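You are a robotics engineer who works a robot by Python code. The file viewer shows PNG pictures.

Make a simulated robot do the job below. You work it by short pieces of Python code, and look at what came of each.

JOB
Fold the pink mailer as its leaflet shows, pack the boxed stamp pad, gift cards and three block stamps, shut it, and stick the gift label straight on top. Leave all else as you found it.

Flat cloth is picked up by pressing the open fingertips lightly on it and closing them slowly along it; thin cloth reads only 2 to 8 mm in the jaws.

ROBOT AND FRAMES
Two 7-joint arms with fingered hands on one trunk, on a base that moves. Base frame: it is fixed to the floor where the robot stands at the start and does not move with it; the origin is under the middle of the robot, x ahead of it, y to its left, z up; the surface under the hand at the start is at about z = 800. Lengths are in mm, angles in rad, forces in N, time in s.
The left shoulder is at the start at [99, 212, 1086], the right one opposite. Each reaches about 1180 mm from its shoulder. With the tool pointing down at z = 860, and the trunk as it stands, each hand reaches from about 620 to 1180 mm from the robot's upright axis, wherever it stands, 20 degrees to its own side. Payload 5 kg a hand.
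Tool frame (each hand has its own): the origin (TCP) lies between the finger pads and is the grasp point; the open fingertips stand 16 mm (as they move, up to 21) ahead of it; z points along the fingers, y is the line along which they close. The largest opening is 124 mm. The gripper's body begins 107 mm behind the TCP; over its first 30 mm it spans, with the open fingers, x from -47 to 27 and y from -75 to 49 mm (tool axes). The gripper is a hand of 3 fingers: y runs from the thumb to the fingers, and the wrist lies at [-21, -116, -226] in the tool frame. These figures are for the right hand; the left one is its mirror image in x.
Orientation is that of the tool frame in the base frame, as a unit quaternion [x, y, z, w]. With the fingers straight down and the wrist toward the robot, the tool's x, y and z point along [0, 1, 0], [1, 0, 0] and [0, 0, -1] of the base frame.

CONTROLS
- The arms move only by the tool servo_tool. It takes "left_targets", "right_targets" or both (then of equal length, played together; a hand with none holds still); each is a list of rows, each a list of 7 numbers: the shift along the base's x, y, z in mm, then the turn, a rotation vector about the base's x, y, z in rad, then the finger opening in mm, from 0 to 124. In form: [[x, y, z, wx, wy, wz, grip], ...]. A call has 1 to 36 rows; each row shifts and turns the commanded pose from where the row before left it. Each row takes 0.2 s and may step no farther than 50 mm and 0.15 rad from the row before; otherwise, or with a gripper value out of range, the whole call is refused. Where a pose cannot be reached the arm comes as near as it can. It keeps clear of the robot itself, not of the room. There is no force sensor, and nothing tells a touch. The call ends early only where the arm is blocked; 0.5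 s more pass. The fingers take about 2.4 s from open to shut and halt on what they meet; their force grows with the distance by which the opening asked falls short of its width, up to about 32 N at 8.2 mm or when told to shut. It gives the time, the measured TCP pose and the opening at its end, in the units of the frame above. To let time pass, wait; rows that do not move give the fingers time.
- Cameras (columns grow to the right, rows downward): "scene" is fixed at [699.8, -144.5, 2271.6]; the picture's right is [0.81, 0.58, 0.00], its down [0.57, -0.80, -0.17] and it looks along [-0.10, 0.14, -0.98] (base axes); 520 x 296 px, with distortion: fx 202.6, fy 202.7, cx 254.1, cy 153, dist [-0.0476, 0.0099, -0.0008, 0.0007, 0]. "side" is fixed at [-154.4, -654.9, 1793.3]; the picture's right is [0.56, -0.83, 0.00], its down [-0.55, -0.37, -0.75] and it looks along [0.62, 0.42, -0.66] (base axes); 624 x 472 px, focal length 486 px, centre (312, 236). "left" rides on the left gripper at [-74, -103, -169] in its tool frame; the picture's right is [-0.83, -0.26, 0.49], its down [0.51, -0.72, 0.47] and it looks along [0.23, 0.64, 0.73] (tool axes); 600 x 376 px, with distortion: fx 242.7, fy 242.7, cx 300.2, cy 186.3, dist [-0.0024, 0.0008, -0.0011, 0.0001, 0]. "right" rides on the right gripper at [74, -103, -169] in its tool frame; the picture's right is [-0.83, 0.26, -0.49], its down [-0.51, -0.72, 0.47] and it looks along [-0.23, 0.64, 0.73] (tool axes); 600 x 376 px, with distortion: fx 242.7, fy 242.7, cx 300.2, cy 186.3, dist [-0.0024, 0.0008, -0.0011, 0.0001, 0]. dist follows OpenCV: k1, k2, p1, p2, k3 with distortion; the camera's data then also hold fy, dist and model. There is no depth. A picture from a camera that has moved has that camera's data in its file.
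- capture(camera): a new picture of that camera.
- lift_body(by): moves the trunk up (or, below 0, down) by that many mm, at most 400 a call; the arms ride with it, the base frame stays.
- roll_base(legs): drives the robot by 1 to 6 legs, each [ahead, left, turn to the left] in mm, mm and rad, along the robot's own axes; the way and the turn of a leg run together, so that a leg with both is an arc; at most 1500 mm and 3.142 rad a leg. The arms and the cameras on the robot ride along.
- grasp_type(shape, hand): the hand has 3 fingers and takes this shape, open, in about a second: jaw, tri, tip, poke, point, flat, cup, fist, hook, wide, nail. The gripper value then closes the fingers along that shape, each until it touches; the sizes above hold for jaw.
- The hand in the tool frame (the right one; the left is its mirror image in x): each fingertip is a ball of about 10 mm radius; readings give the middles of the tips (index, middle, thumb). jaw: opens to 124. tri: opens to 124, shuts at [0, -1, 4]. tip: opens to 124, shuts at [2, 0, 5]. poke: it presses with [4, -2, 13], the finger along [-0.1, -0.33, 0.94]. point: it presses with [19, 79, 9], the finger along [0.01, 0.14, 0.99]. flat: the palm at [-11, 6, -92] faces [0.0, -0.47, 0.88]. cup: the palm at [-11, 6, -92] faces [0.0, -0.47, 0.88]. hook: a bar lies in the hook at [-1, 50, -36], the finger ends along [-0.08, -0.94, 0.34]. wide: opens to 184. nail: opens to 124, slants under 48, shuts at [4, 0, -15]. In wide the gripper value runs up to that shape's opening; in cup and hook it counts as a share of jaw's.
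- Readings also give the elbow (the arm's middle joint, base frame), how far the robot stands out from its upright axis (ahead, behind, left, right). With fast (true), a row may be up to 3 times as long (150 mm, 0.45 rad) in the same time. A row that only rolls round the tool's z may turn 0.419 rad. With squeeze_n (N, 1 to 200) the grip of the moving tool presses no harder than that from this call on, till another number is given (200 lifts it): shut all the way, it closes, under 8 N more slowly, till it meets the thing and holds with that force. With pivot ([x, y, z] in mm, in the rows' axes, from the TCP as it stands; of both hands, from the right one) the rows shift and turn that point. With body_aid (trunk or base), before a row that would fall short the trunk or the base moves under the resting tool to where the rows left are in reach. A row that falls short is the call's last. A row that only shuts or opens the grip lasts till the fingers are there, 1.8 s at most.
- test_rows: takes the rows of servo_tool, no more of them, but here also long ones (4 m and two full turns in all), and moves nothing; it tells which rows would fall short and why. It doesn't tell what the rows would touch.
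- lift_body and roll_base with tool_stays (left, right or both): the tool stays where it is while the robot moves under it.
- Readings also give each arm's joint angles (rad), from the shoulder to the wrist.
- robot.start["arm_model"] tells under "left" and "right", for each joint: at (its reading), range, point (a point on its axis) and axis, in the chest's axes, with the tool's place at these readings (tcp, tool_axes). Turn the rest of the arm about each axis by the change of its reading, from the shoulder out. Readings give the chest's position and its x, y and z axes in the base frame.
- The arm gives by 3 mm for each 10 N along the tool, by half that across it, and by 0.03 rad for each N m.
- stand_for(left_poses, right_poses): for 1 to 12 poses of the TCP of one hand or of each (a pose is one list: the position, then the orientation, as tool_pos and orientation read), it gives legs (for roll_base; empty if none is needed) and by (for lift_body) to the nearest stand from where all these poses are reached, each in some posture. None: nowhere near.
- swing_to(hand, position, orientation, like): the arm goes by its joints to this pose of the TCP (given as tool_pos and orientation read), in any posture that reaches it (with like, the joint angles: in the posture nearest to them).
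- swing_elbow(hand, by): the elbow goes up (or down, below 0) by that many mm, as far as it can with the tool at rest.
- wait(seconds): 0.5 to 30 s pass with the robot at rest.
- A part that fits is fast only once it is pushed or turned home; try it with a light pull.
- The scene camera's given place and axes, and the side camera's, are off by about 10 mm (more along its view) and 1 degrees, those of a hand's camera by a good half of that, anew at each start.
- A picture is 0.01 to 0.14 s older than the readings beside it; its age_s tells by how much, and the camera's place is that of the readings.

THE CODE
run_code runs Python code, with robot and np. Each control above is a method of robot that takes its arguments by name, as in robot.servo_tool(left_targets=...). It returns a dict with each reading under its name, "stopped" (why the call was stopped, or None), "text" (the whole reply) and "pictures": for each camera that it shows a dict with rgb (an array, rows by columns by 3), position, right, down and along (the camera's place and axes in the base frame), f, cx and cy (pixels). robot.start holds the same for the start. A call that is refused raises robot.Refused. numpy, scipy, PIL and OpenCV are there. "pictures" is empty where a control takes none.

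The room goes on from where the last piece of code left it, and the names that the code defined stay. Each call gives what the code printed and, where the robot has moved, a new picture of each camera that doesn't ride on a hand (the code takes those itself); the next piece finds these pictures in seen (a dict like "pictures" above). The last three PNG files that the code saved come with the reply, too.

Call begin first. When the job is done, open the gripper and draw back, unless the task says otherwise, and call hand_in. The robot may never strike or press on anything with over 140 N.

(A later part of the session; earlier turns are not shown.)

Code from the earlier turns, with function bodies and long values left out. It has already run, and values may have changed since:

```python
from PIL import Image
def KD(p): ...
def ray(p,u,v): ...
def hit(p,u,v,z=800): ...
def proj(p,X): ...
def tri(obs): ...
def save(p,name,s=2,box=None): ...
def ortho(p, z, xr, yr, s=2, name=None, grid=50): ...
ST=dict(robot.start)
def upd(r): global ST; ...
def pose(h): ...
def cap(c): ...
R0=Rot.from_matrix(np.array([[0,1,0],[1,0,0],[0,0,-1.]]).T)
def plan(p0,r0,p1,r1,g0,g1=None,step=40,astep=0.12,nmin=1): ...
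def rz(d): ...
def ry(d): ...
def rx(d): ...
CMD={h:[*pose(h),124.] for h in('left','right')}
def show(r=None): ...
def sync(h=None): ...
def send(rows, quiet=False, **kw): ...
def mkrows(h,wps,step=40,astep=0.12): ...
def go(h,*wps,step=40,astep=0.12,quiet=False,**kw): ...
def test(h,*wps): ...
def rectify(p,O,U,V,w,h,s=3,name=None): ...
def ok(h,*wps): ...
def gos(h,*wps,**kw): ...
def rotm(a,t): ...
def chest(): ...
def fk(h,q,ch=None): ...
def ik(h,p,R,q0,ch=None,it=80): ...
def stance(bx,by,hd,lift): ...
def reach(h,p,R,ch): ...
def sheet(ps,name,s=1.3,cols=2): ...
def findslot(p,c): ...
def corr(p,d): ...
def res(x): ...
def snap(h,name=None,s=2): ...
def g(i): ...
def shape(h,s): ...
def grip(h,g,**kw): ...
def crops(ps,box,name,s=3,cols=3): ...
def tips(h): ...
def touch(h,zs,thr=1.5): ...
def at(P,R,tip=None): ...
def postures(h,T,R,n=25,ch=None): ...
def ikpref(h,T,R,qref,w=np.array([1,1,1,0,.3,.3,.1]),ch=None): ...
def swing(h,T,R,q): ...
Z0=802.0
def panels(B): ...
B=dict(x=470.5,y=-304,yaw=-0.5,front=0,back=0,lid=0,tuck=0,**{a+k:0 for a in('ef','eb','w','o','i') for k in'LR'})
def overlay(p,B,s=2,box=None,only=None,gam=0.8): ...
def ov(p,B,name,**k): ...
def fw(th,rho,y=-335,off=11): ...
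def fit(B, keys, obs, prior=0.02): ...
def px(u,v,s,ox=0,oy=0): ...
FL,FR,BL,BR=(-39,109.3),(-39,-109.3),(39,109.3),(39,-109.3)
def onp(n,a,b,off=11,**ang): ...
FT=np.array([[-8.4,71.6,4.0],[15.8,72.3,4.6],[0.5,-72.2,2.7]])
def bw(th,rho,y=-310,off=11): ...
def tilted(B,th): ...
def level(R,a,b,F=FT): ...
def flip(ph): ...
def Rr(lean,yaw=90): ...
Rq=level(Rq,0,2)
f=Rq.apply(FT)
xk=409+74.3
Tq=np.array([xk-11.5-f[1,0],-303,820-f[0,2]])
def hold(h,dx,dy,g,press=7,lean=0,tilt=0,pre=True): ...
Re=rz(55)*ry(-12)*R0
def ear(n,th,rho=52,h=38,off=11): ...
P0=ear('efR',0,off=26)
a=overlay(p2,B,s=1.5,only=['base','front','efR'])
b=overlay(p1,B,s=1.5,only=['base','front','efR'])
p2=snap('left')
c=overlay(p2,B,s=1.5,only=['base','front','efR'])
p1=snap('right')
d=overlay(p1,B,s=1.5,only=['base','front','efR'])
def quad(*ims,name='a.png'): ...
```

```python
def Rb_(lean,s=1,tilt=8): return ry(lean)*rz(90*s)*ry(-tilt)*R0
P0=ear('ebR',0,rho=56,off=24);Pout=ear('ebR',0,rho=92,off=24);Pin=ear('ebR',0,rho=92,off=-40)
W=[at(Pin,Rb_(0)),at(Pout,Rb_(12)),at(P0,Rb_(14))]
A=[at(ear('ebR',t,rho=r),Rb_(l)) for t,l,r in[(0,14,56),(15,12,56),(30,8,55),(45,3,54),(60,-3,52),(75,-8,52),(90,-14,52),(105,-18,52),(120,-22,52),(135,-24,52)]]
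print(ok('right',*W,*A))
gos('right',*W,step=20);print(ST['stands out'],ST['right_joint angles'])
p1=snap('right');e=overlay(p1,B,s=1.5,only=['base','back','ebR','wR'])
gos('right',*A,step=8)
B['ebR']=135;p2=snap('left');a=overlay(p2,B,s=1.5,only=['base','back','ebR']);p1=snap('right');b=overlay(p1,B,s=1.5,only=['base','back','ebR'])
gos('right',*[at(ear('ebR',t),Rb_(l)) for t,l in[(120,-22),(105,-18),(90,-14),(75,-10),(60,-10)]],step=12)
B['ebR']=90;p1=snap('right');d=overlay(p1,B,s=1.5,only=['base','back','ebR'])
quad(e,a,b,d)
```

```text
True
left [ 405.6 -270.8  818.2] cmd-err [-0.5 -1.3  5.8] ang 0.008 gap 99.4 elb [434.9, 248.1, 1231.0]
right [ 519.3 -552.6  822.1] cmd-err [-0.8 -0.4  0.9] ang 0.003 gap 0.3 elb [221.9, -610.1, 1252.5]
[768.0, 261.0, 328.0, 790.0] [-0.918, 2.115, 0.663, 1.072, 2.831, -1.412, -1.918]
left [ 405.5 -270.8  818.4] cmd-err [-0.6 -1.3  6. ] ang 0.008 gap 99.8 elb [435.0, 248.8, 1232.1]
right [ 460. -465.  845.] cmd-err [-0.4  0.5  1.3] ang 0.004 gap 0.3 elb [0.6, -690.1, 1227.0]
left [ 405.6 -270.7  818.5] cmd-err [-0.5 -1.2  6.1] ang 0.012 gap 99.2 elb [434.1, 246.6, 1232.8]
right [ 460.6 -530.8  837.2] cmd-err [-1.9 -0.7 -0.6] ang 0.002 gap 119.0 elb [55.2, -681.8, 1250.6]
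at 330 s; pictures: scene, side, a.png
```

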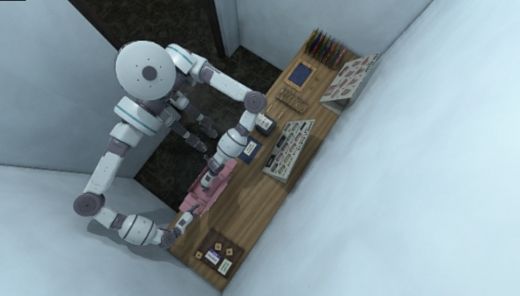

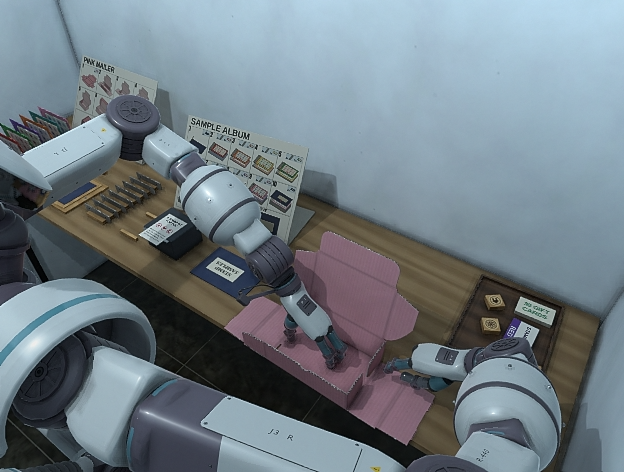

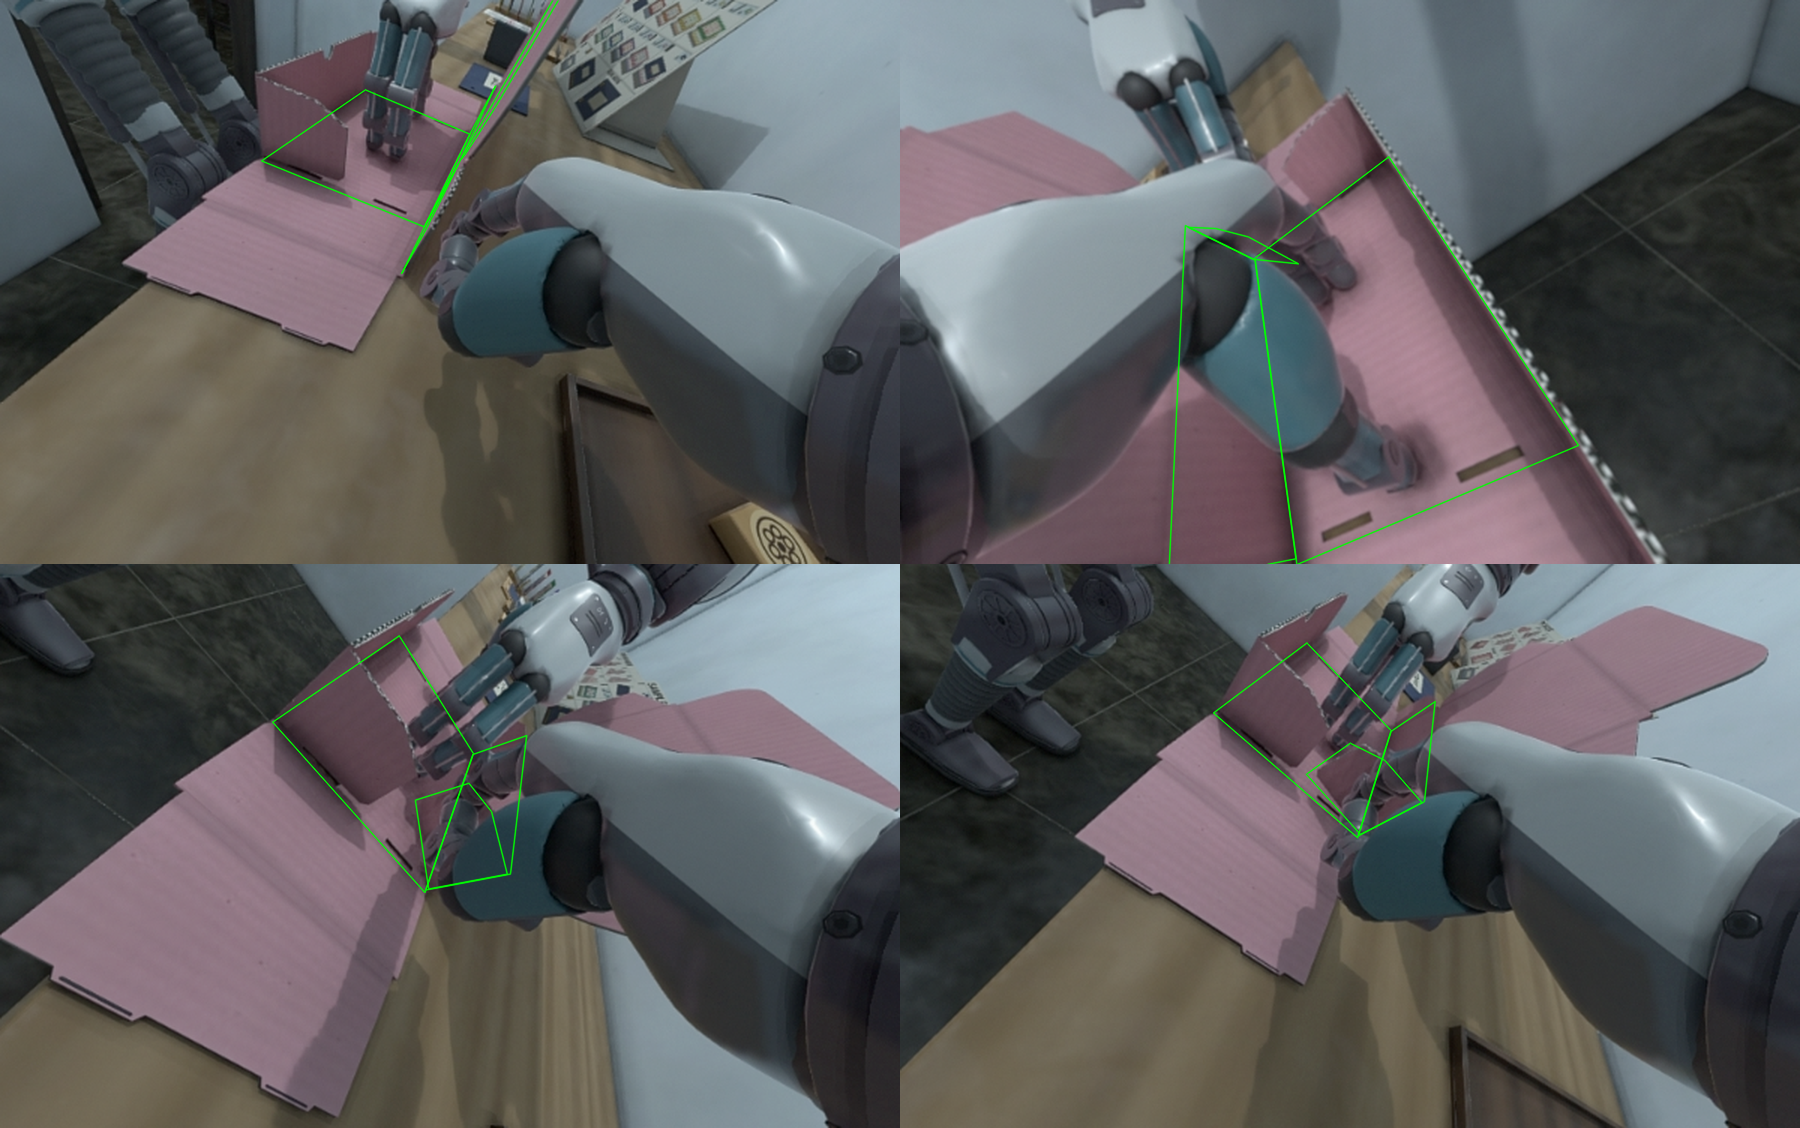

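```python
gos('right',at([420,-490,850],Rb_(-10)),at([400,-480,950],Rb_(-5,tilt=0)),quiet=True)
c=CMD['left'][0]
gos('left',(c+[0,0,20],None,None,8),(c+[0,0,110],),([400,-60,950],rz(-65)*R0),quiet=True)
shape('left','point');shape('right','jaw');upd(robot.wait(seconds=1));print(ST['left_fingertips'],ST['right_fingertips'])
TIPL=np.array([-19.4,79.5,-0.5])
gos('right',([B['x']-3,B['y']-35,940],ry(-3)*rz(90)*R0,100));print(ST['right_joint angles'])
p1=snap('right');p2=snap('left');quad(overlay(p1,B,s=1.5),overlay(p2,B,s=1.5))
hold('right',0,-30,100,lean=-3)
p2=snap('left');ov(p2,B,'b.png')
```

```text
point [[-19.2, 78.9, -1.2], [14.9, -9.6, -67.2], [-24.4, 40.1, -33.6]] 118.9 None
jaw [[9.4, 71.7, 3.9], [-16.0, 62.0, 4.9], [2.2, -66.3, 3.8]] 112.4 None
[[-19.4, 77.1, 0.0], [14.2, -9.0, -69.2], [-23.2, 36.7, -33.0]] [[9.4, 71.7, 3.9], [-16.3, 70.7, 5.3], [0.8, -72.1, 2.4]]
left [399.3 -59.4 951. ] cmd-err [-0.7  0.6  1. ] ang 0.003 gap 0.0 elb [348.6, 475.5, 1308.4]
right [ 401.7 -338.5  940.8] cmd-err [-0.5  0.9  0.8] ang 0.007 gap 98.0 elb [44.1, -683.4, 1265.3]
[-0.361, 1.714, 0.654, 2.108, 2.129, -0.976, -1.192]
left [398.5 -59.  951.2] cmd-err [-1.5  1.   1.2] ang 0.001 gap 0.0 elb [349.4, 476.0, 1307.9]
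right [ 403.5 -334.9  818.1] cmd-err [-0.9 -0.5  5.3] ang 0.007 gap 98.5 elb [96.5, -669.0, 1268.7]
at 345 s; pictures: scene, side, a.png, b.png
```

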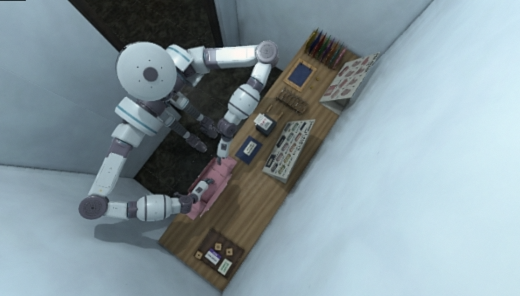

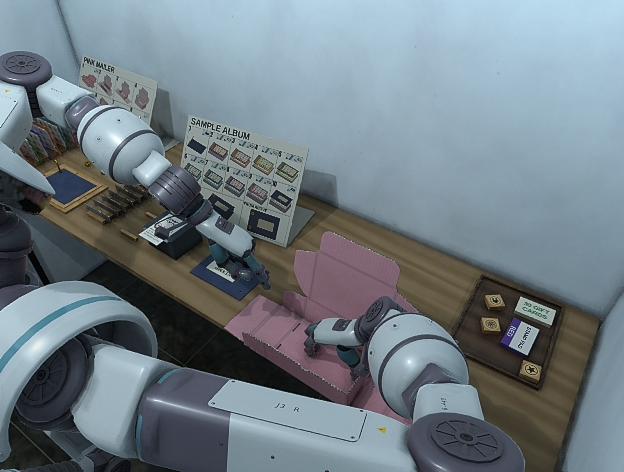

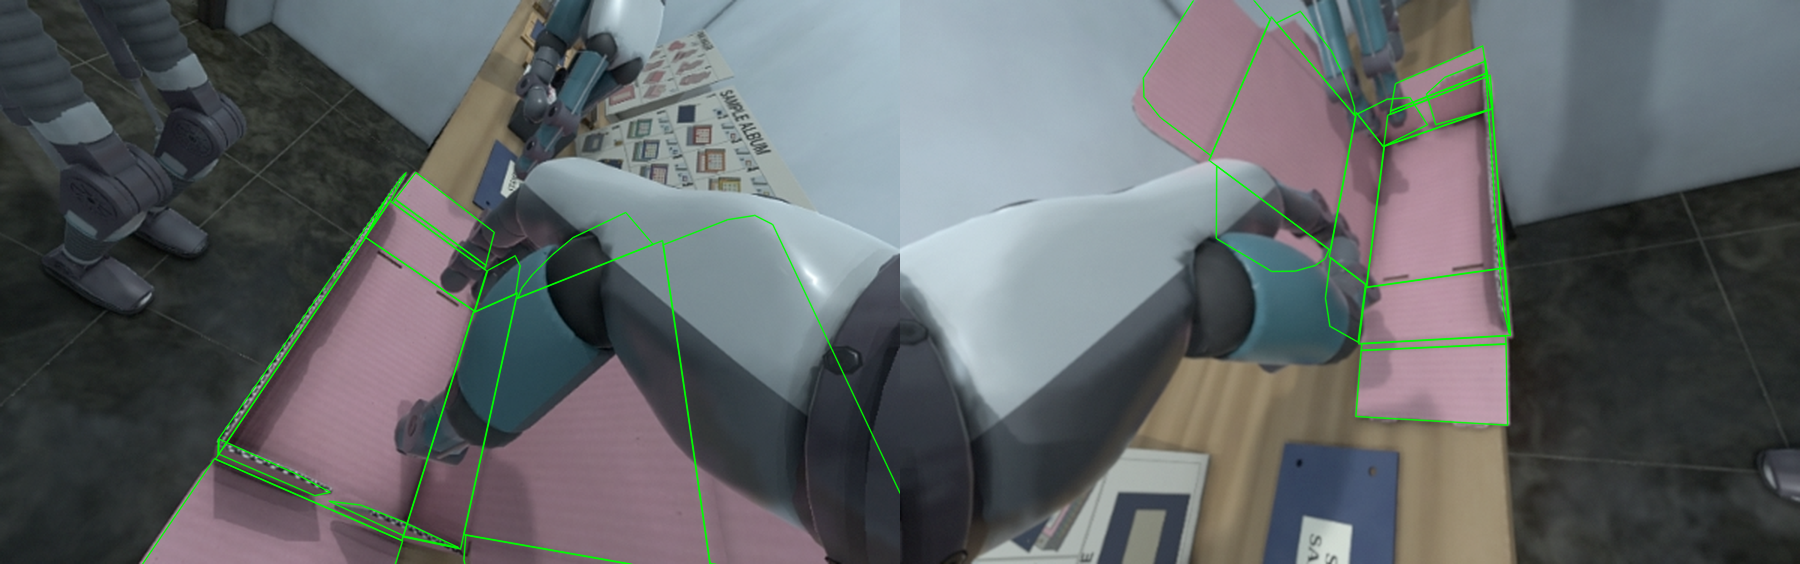

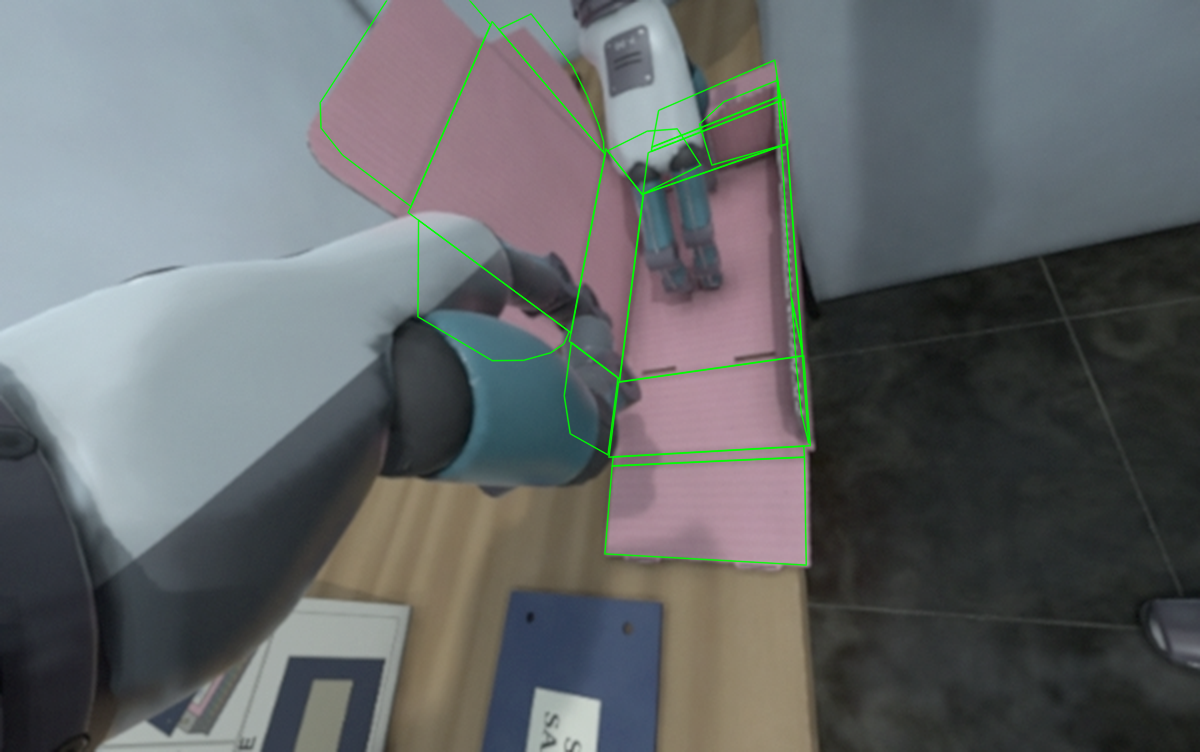

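```python
B['front']=88;B['lid']=-5
def aL(P,R): return at(P,R,TIPL)
Re=rz(-58)*ry(-12)*R0
P0=ear('efL',0,off=26)
gos('left',aL([P0[0],P0[1],920],Re),aL(P0,Re),step=25,quiet=True);print(ST['left_joint angles'])
gos('left',*[aL(ear('efL',t),Re) for t in(0,15,30,45,60,75,90,105,120,135)],step=8,quiet=True)
gos('left',*[aL(ear('efL',t),Re) for t in(120,105,90,75,60)],step=12,quiet=True)
B['efL']=90;p1=snap('right');a=overlay(p1,B,s=1.5,only=['base','front','efL'])
P0=ear('ebL',0,rho=56,off=24);Pout=ear('ebL',0,rho=92,off=24);Pin=ear('ebL',0,rho=92,off=-40)
W=[aL(Pin,Rb_(0,-1)),aL(Pout,Rb_(12,-1)),aL(P0,Rb_(14,-1))]
A=[aL(ear('ebL',t,rho=r),Rb_(l,-1)) for t,l,r in[(0,14,56),(15,12,56),(30,8,55),(45,3,54),(60,-3,52),(75,-8,52),(90,-14,52),(105,-18,52),(120,-22,52),(135,-24,52)]]
assert ok('left',*W,*A)
gos('left',*W,step=20,quiet=True)
p1=snap('left');b=overlay(p1,B,s=1.5,only=['base','back','ebL','wL'])
gos('left',*A,step=8)
gos('left',*[aL(ear('ebL',t),Rb_(l,-1)) for t,l in[(120,-22),(105,-18),(90,-14),(75,-10),(60,-10)]],step=12,quiet=True)
gos('left',aL([400,-120,860],Rb_(-10,-1)),aL([380,-130,920],rz(-60)*R0))
B['ebL']=90;p1=snap('right');p2=snap('left');quad(a,b,overlay(p1,B,s=1.5),overlay(p2,B,s=1.5))
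```

```text
left hand would fall short: row 1, 2 (row 1: joint 4 at its end (1 is at the shoulder); short by 45.0 mm and 0.087 rad; another posture of the arm reaches the last pose; with body_aid the robot looks for a place from which the rows are in reach)
left fingertips at the last pose, as now bent (base frame): [[306.0, -135.0, 838.0], [282.0, -34.0, 888.0], [278.0, -98.0, 862.0]]
Traceback (most recent call last):
  File "code59", line 6, in <module>
    gos('left',aL([P0[0],P0[1],920],Re),aL(P0,Re),step=25,quiet=True);print(ST['left_joint angles'])
    ~~~^^^^^^^^^^^^^^^^^^^^^^^^^^^^^^^^^^^^^^^^^^^^^^^^^^^^^^^^^^^^^^
  File "code8", line 9, in gos
    if not ok(h,*wps): raise RuntimeError('unreachable')
                       ^^^^^^^^^^^^^^^^^^^^^^^^^^^^^^^^^
RuntimeError: unreachable
at 345 s; pictures: scene, side
```

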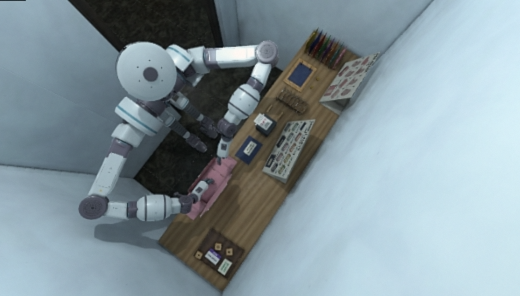

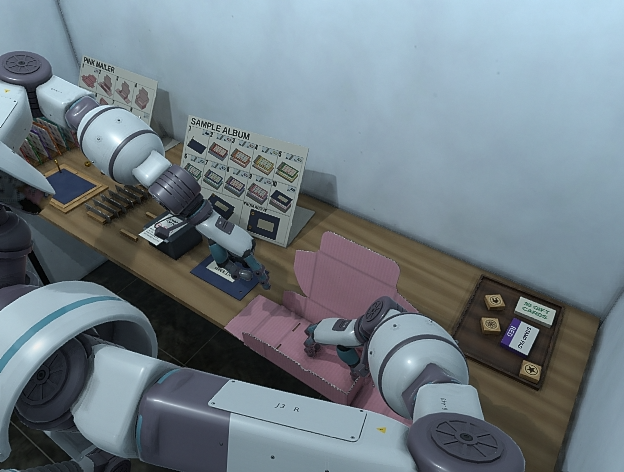

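```python
Re=rz(-78)*ry(-12)*R0
P0=ear('efL',0,off=24)
W=[aL([370,-100,915],Re),aL([P0[0],-100,890],Re),aL([P0[0],-105,P0[2]],Re),aL(P0,Re)]
print(ok('left',*W))
gos('left',*W,step=25,quiet=True);print(ST['left_joint angles'])
gos('left',*[aL(ear('efL',t),Re) for t in(0,15,30,45,60,75,90,105,120,135)],step=8,quiet=True)
gos('left',*[aL(ear('efL',t),Re) for t in(120,105,90,75,60)],step=12,quiet=True)
B['efL']=90;p1=snap('right');a=overlay(p1,B,s=1.5,only=['base','front','efL'])
P0=ear('ebL',0,rho=56,off=24);Pout=ear('ebL',0,rho=92,off=24);Pin=ear('ebL',0,rho=92,off=-40)
W=[aL(Pin,Rb_(0,-1)),aL(Pout,Rb_(12,-1)),aL(P0,Rb_(14,-1))]
A=[aL(ear('ebL',t,rho=r),Rb_(l,-1)) for t,l,r in[(0,14,56),(15,12,56),(30,8,55),(45,3,54),(60,-3,52),(75,-8,52),(90,-14,52),(105,-18,52),(120,-22,52),(135,-24,52)]]
assert ok('left',*W,*A)
gos('left',*W,step=20,quiet=True)
p1=snap('left');b=overlay(p1,B,s=1.5,only=['base','back','ebL','wL'])
gos('left',*A,step=8)
gos('left',*[aL(ear('ebL',t),Rb_(l,-1)) for t,l in[(120,-22),(105,-18),(90,-14),(75,-10),(60,-10)]],step=12,quiet=True)
gos('left',aL([420,-120,860],Rb_(-10,-1)),aL([440,-130,920],rz(-70)*R0))
B['ebL']=90;p1=snap('right');p2=snap('left');quad(a,b,overlay(p1,B,s=1.5),overlay(p2,B,s=1.5))
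```

```text
True
[1.857, 0.796, -1.944, 2.365, 0.639, -0.532, 0.592]
left [ 463.7 -142.2  842.7] cmd-err [-1.4  1.  -0.4] ang 0.006 gap 119.0 elb [406.2, 313.9, 1358.0]
right [ 404.7 -334.8  816.6] cmd-err [ 0.3 -0.4  3.8] ang 0.015 gap 96.3 elb [93.8, -667.9, 1265.8]
left [428.9 -48.  919.7] cmd-err [-2.1  0.7  0.2] ang 0.005 gap 119.0 elb [339.3, 334.0, 1493.7]
right [ 404.8 -334.2  816.4] cmd-err [0.4 0.2 3.6] ang 0.013 gap 98.0 elb [95.5, -670.6, 1266.5]
at 367 s; pictures: scene, side, a.png
```

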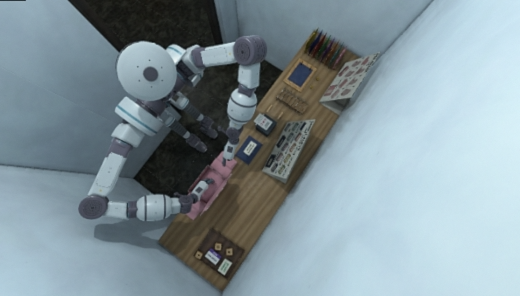

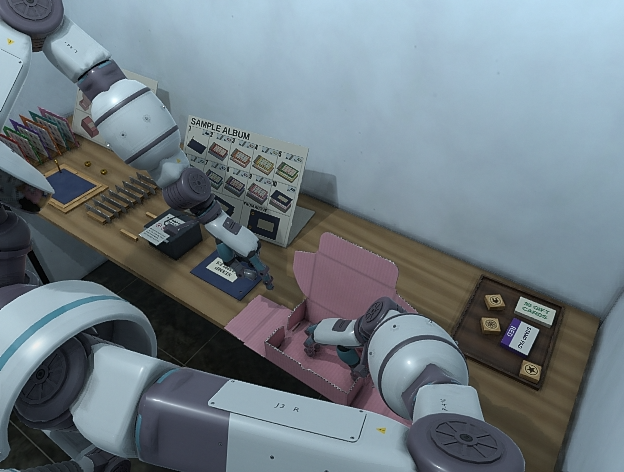

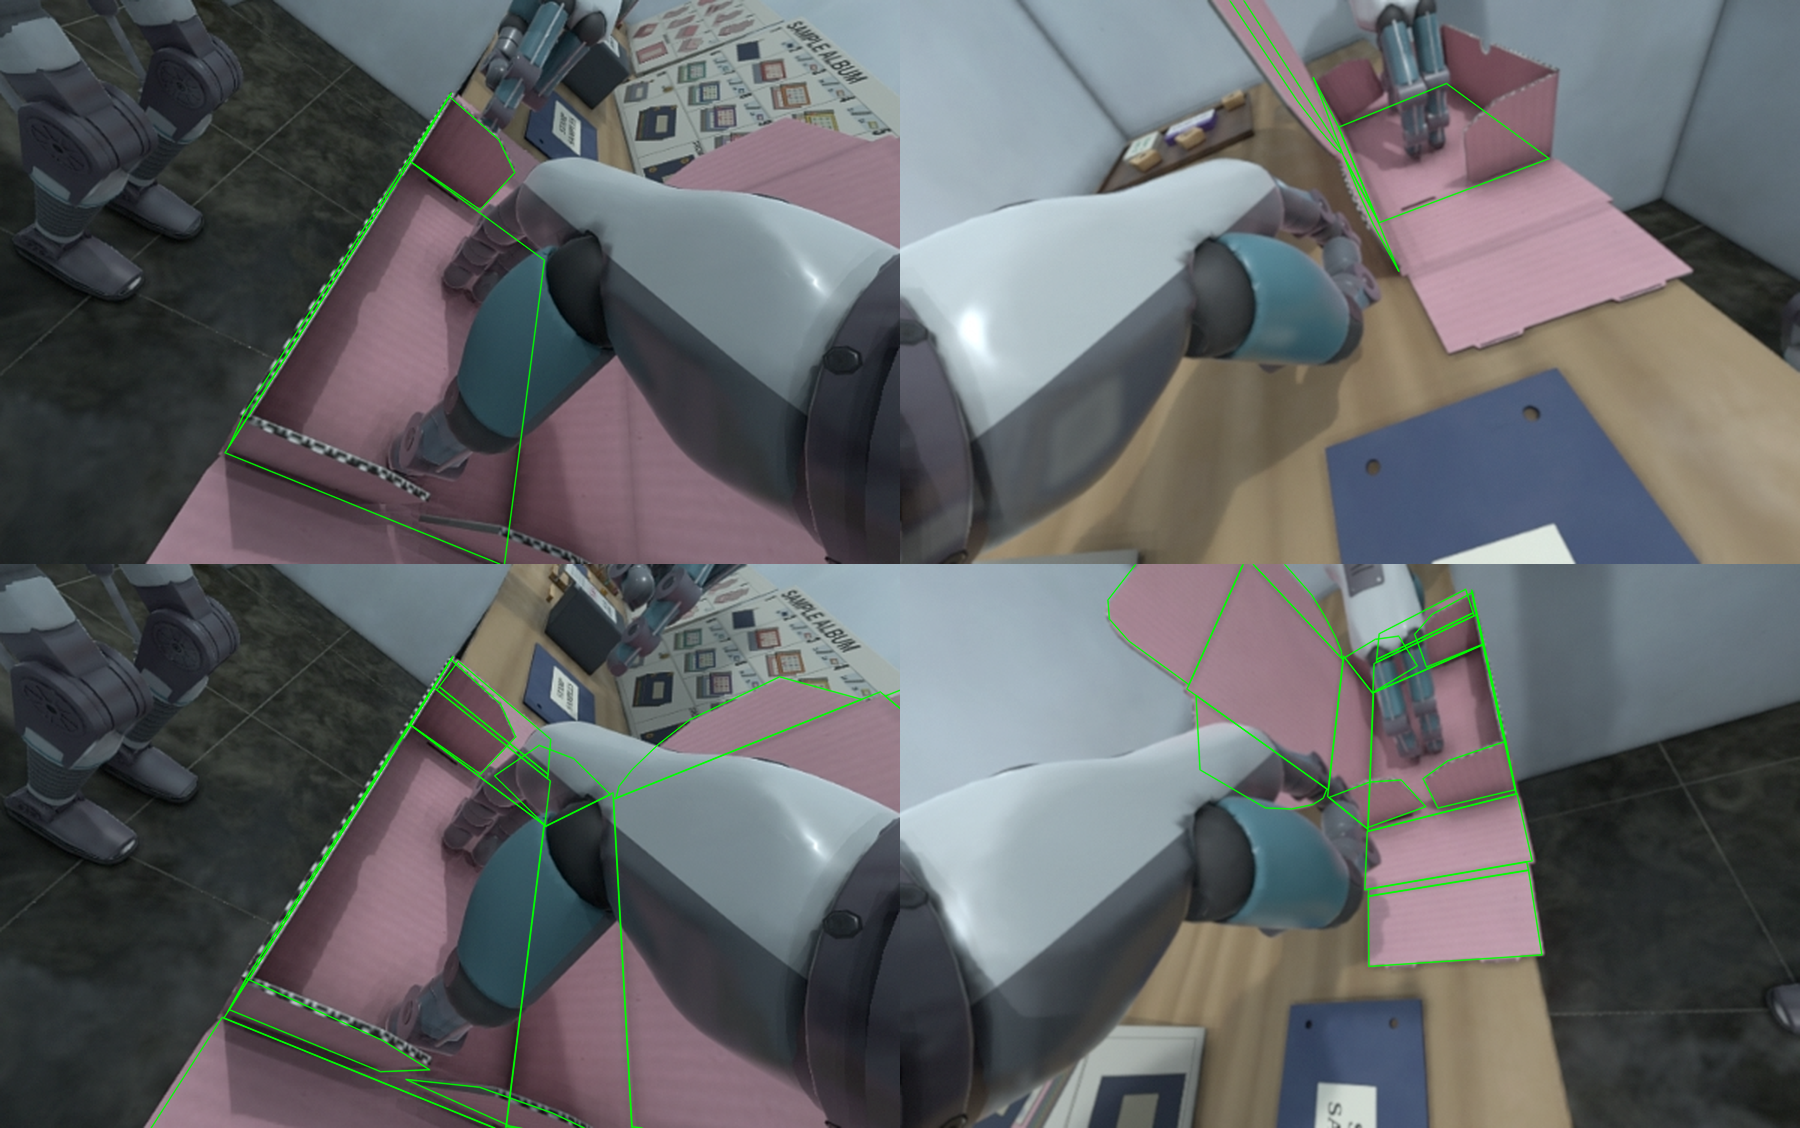

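```python
r=upd(robot.swing_elbow(hand='left',by=-300));print(r['left_joint angles'],r['left_elbow'],r['stands out'])
Rs=rz(-40)*ry(-45)*R0
def sw(k,th,x=-68,rho=55,off=11): return onp('o'+k,x,rho*(1 if k=='L' else -1),off,**{'o'+k:th})
P0=sw('L',0,-70,58,22);print(P0)
W=[aL([380,-100,900],rz(-60)*ry(-25)*R0),aL([312,P0[1],860],Rs),aL([312,P0[1],780],Rs),aL(P0,Rs)]
A=[aL(sw('L',t,x,r),Rs) for t,x,r in[(0,-70,58),(8,-70,58),(16,-69,57),(25,-66,56),(38,-62,54),(52,-58,52),(66,-56,50),(80,-56,48),(90,-56,48)]]
print(ok('left',*W,*A))
```

```text
[1.962, 0.726, -1.669, 2.197, 1.213, -0.864, 0.346] [335.2, 501.9, 1188.6] [605.0, 262.0, 582.0, 758.0]
[ 339.7 -129.2  780. ]
True
at 370 s; pictures: scene, side
```

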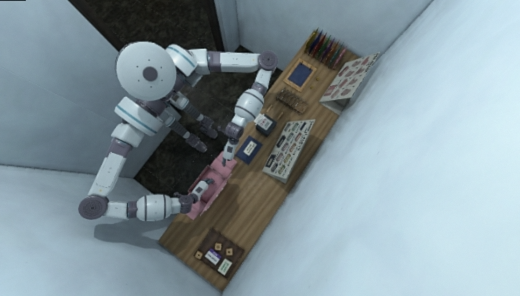

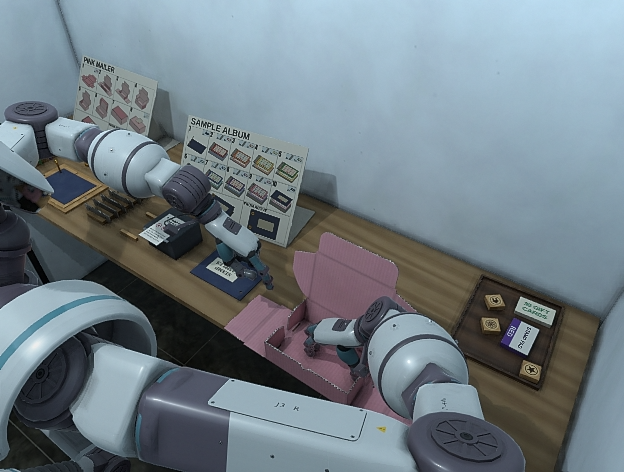

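```python
P0[0]=338.5;W[-1]=aL(P0,Rs)
go('left',*W[:2],quiet=True);go('left',W[2],step=20,quiet=True);go('left',W[3],step=8);print(tips('left')[0],ST['stands out'])
A=[aL(sw('L',t,x,r),Rs) for t,x,r in[(0,-71,58),(8,-70,58),(16,-69,57),(25,-67,56),(38,-65,54),(52,-62,52),(66,-60,50),(80,-60,48),(90,-60,48)]]
go('left',*A[:5],step=7)
B['oL']=38;p1=snap('right');p2=snap('left');quad(overlay(p1,B,s=1.5,only=['base','oL','iL']),overlay(p2,B,s=1.5,only=['base','oL','iL']))
```

```text
left [306.9 -76.8 723.7] cmd-err [-1.3  1.6  0.3] ang 0.007 gap 119.0 elb [30.8, 522.5, 866.6]
right [ 403.2 -334.1  818.4] cmd-err [-1.2  0.3  5.6] ang 0.011 gap 99.2 elb [95.9, -671.8, 1263.9]
[ 335.7 -125.8  778.4] [589.0, 263.0, 603.0, 759.0]
left [313.4 -85.5 769.2] cmd-err [-0.8  1.7 -0.8] ang 0.005 gap 0.0 elb [52.2, 516.6, 872.8]
right [ 406.4 -334.4  817.4] cmd-err [2.  0.  4.6] ang 0.011 gap 99.0 elb [95.9, -671.8, 1263.9]
at 378 s; pictures: scene, side, a.png
```

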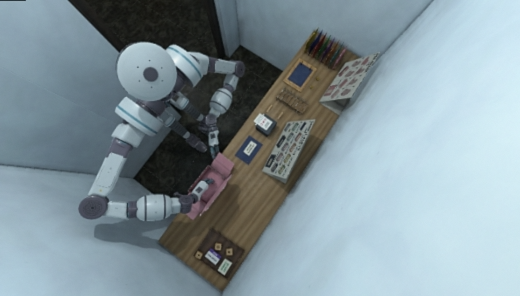

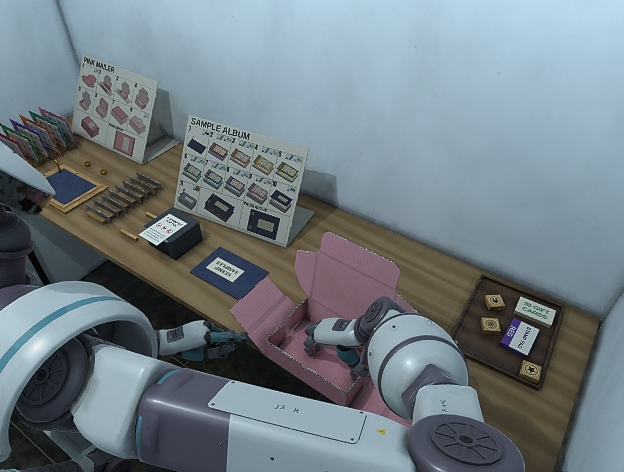

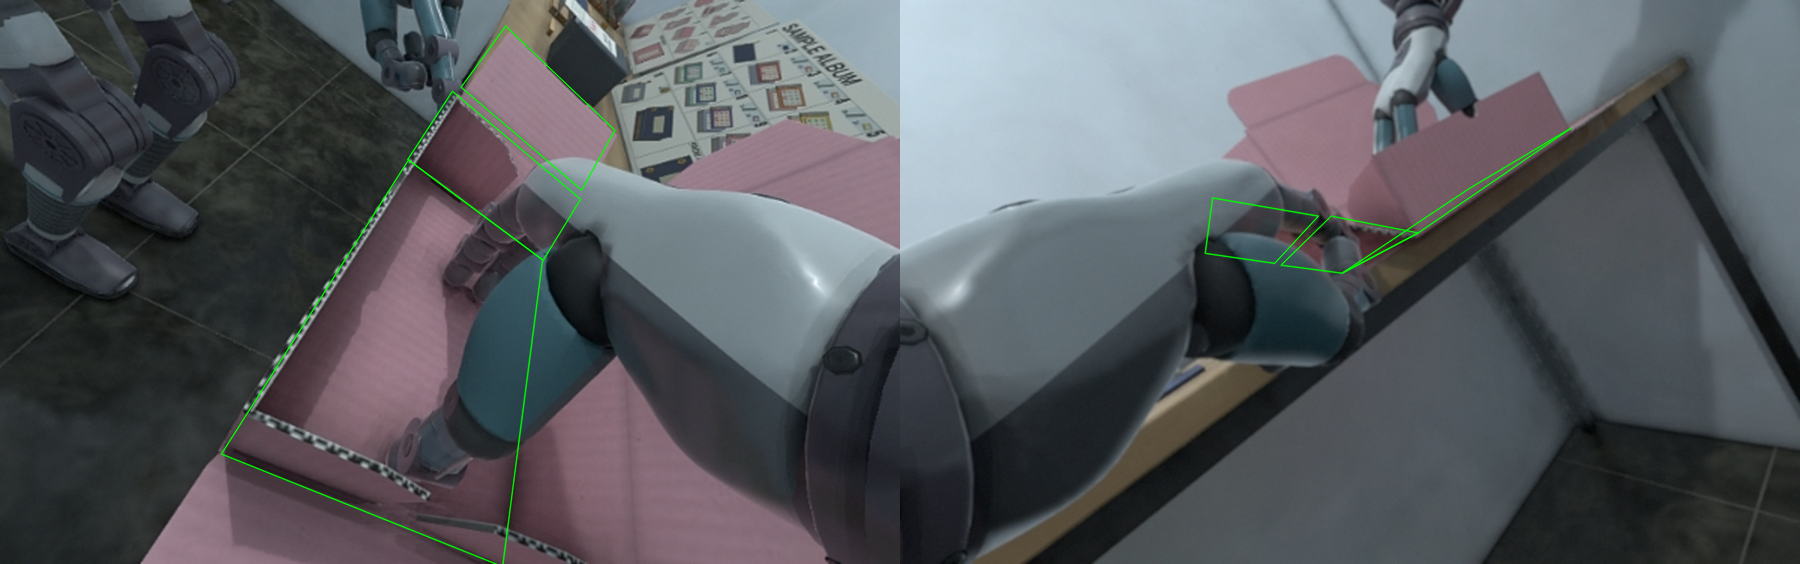

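```python
A=[aL(sw('L',t,x,r),Rs) for t,x,r in[(52,-59,52),(66,-55,50),(80,-52,48),(93,-52,48)]]
go('left',*A,step=7)
B['oL']=90;p1=snap('right');p2=snap('left');a,b=overlay(p1,B,s=1.5,only=['base','oL','iL']),overlay(p2,B,s=1.5,only=['base','oL','iL'])
go('left',*[aL(sw('L',t,-55,50),Rs) for t in(80,65,50,36)],aL(sw('L',36,-100,50,15),Rs),step=10,quiet=True)
B['oL']=50;p1=snap('right');p2=snap('left');quad(a,b,overlay(p1,B,s=1.5,only=['base','oL','iL']),overlay(p2,B,s=1.5,only=['base','oL','iL']))
```

```text
left [ 326.5 -126.   795.5] cmd-err [0.4 2.4 1.6] ang 0.006 gap 119.0 elb [83.1, 481.1, 852.4]
right [ 406.6 -334.4  817.4] cmd-err [2.2 0.  4.6] ang 0.011 gap 98.3 elb [95.9, -671.8, 1263.9]
at 383 s; pictures: scene, side, a.png
```

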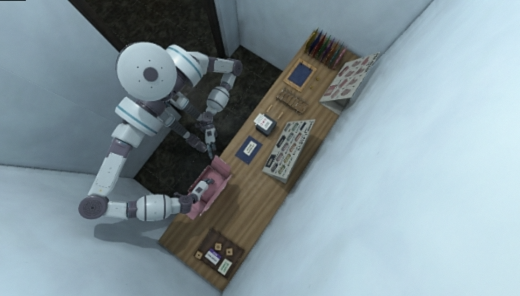

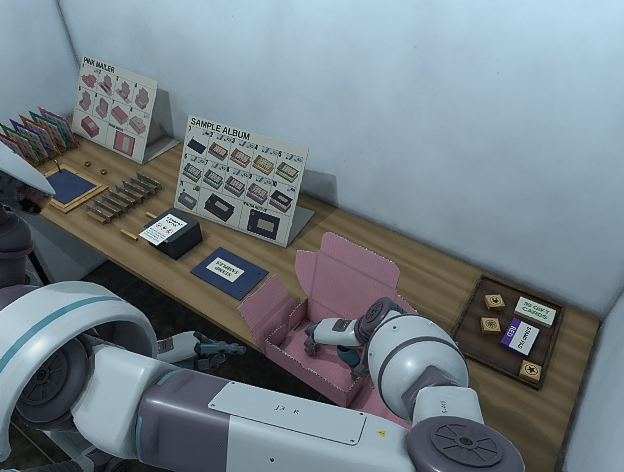

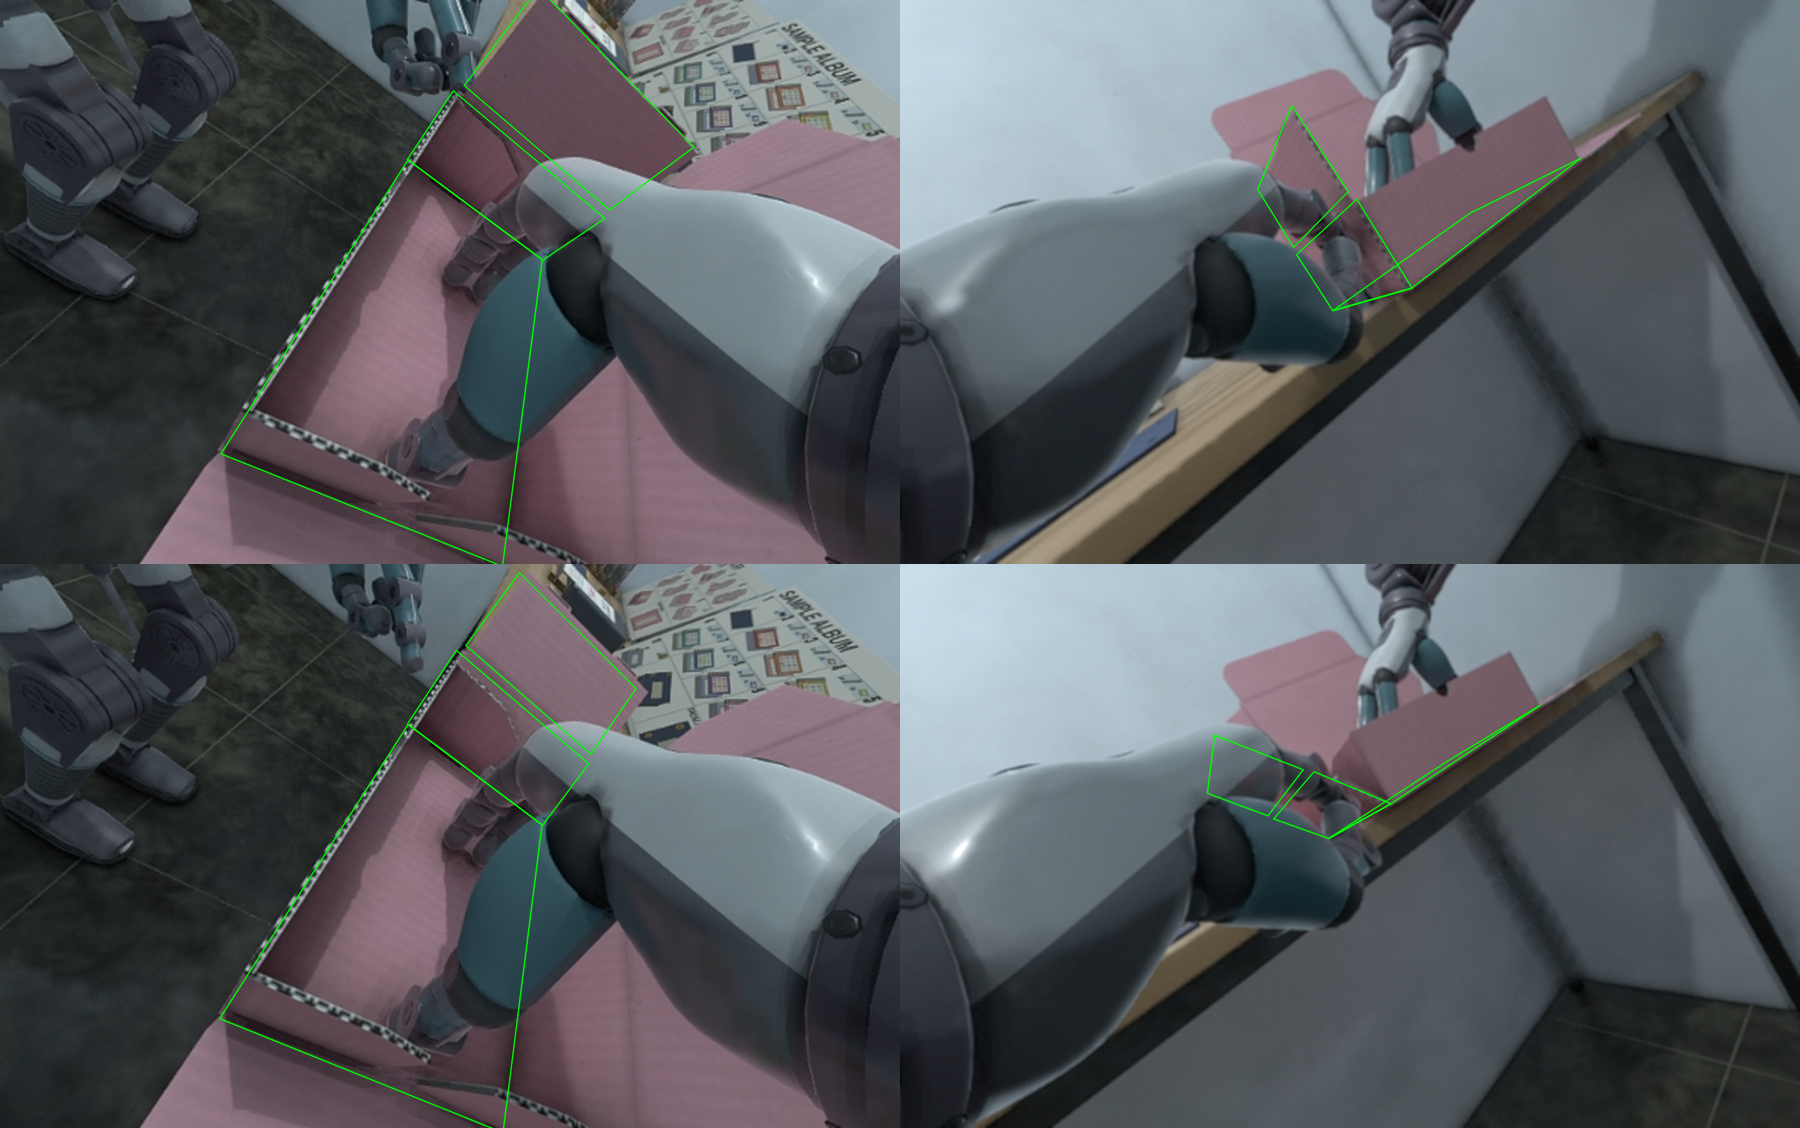

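```python
gos('left',aL([308,-40,850],Rs),aL([380,10,930],rz(-75)*ry(-35)*R0),quiet=True)
shape('left','jaw');grip('left',50)
go('right',(CMD['right'][0]+[0,0,25],None,None,8),quiet=True)
hold('right',0,-55,42,press=8,lean=-3)
def jawpose(k,F,tilt,g,dx=-4):
    # F: (u,w) of the finger balls; k side
    s=1 if k=='L' else -1
    R=rz(B['yaw'])*rz(-90*s)*ry(-tilt)*R0
    P=np.array([B['x'],B['y'],Z0])+rz(B['yaw']).apply([dx,s*(115.5-F[0]),F[1]])
    return (P-R.apply([0,g/2+10,4.5]),R,g)
def Fof(th,ph,rho=40,off=11):
    d=lambda a:np.array([-np.cos(np.radians(a)),np.sin(np.radians(a))])
    a=th+ph
    return 68*d(th)+7.5*d(th+ph/2)+rho*d(a)+off*np.array([-np.sin(np.radians(a)),-np.cos(np.radians(a))])
def pinch(k,ph,ht,rho=40,ut=-11.5):
    F=Fof(90,ph,rho);v=F-[ut,ht];return jawpose(k,F,np.degrees(np.arctan2(v[1],v[0])),max(0,np.linalg.norm(v)-20))
for ph,ht in[(90,44),(105,42),(120,40),(135,38),(150,35),(165,32),(180,29)]:
    F=Fof(90,ph);v=F-[-11.5,ht];print(ph,F,np.degrees(np.arctan2(v[1],v[0])),np.linalg.norm(v)-20)
W=[jawpose('L',[-135,110],35,50),jawpose('L',Fof(56,0,40,38),35,50)]
PA=[jawpose('L',Fof(t,p),35,50) for t,p in[(56,0),(64,5),(72,12),(80,20),(88,28)]]
PB=[jawpose('L',Fof(90,p),35,50) for p in(42,55,68,80,90)]
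PC=[pinch('L',p,h) for p,h in[(105,42),(120,40),(135,38),(150,35),(165,32),(180,29)]]
print(ok('left',*W,*PA,*PB,*PC))
go('left',*W,step=20);print(ST['left_fingertips'])
B['oL']=56;p1=snap('right');p2=snap('left');quad(overlay(p1,B,s=1.5,only=['base','oL','iL','front']),overlay(p2,B,s=1.5,only=['base','oL','iL','front']))
```

```text
jaw [[-8.3, 70.8, 4.8], [15.6, 67.1, 4.5], [-1.8, -64.5, 4.1]] 114.3 None
gap 51.3 [[-9.5, 35.1, 5.4], [15.9, 34.9, 4.6], [-0.6, -36.6, 3.2]]
left [381.5  79.3 884.9] cmd-err [-0.5  1.7  0.9] ang 0.005 gap 51.2 elb [125.6, 653.2, 1151.6]
right [ 404.  -357.9  819.5] cmd-err [0.3 1.5 7.9] ang 0.006 gap 42.9 elb [80.4, -676.5, 1263.7]
90 [45.3 84.3] 35.35661253187965 49.64891275956535
105 [47.4 72.8] 27.621436816891837 46.51488182721148
120 [46.6 61.3] 20.101259340785404 41.90717724133563
135 [43.  50.4] 12.78385577008048 35.87662660964003
150 [36.8 40.8] 6.851712840161629 28.617940947003987
165 [28.4 33.2] 1.7061807465629535 19.931485815063937
180 [18.5 28. ] -1.9091524329963694 10.016662039607272
True
left [407.  -61.8 860.4] cmd-err [-0.5 -0.2  0.3] ang 0.004 gap 51.2 elb [271.9, 553.0, 1104.0]
right [ 404.2 -358.9  819.5] cmd-err [0.5 0.5 7.9] ang 0.007 gap 41.1 elb [77.3, -672.1, 1258.3]
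[[-9.5, 35.1, 5.4], [16.3, 34.4, 5.0], [0.3, -35.8, 2.7]]
at 396 s; pictures: scene, side, a.png
```

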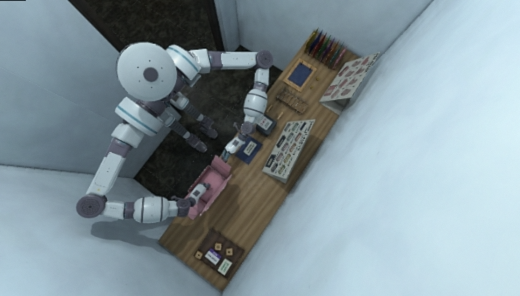

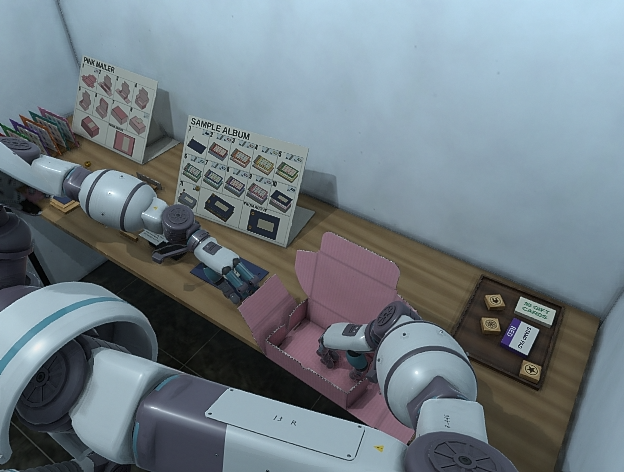

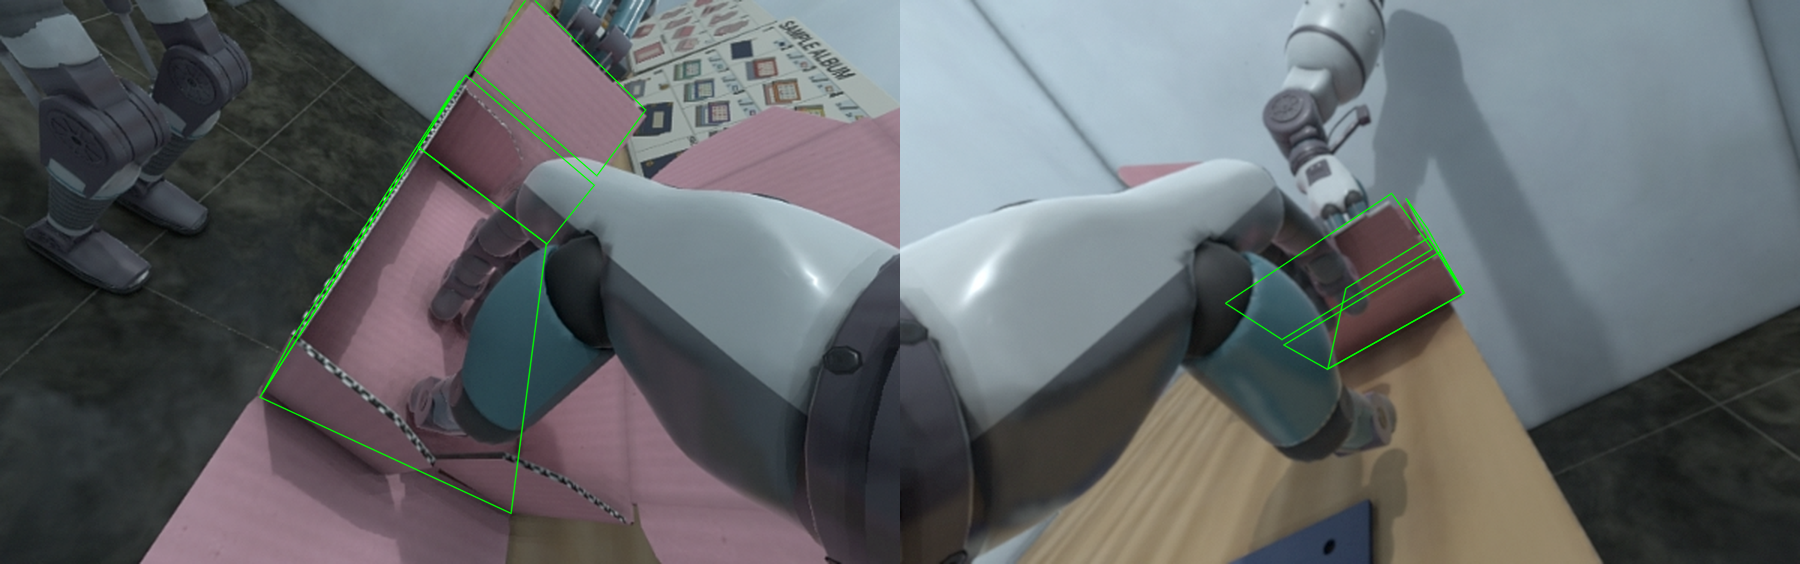

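```python
ON=['base','oL','iL','front']
def look2(**ang):
    B.update(ang);p1=snap('right');p2=snap('left');global L1,L2;L1,L2=p1,p2
    return overlay(p1,B,s=1.5,only=ON),overlay(p2,B,s=1.5,only=ON)
go('left',*PA,*PB[:1],step=7)
a,b=look2(oL=90,iL=42)
go('left',*PB[1:4],step=6)
c,d=look2(iL=80)
quad(a,b,c,d)
```

```text
left [ 403.8 -176.9  896.9] cmd-err [-0.7  2.  -0.8] ang 0.003 gap 49.6 elb [360.3, 463.4, 1148.1]
right [ 404.4 -359.2  819.8] cmd-err [0.7 0.2 8.2] ang 0.003 gap 41.1 elb [78.5, -677.6, 1259.2]
left [ 404.1 -199.8  878.4] cmd-err [0.2 0.1 1.3] ang 0.004 gap 50.9 elb [368.5, 441.6, 1133.5]
right [ 404.6 -359.1  819.5] cmd-err [0.9 0.3 7.9] ang 0.004 gap 42.3 elb [78.5, -677.6, 1259.2]
at 403 s; pictures: scene, side, a.png
```

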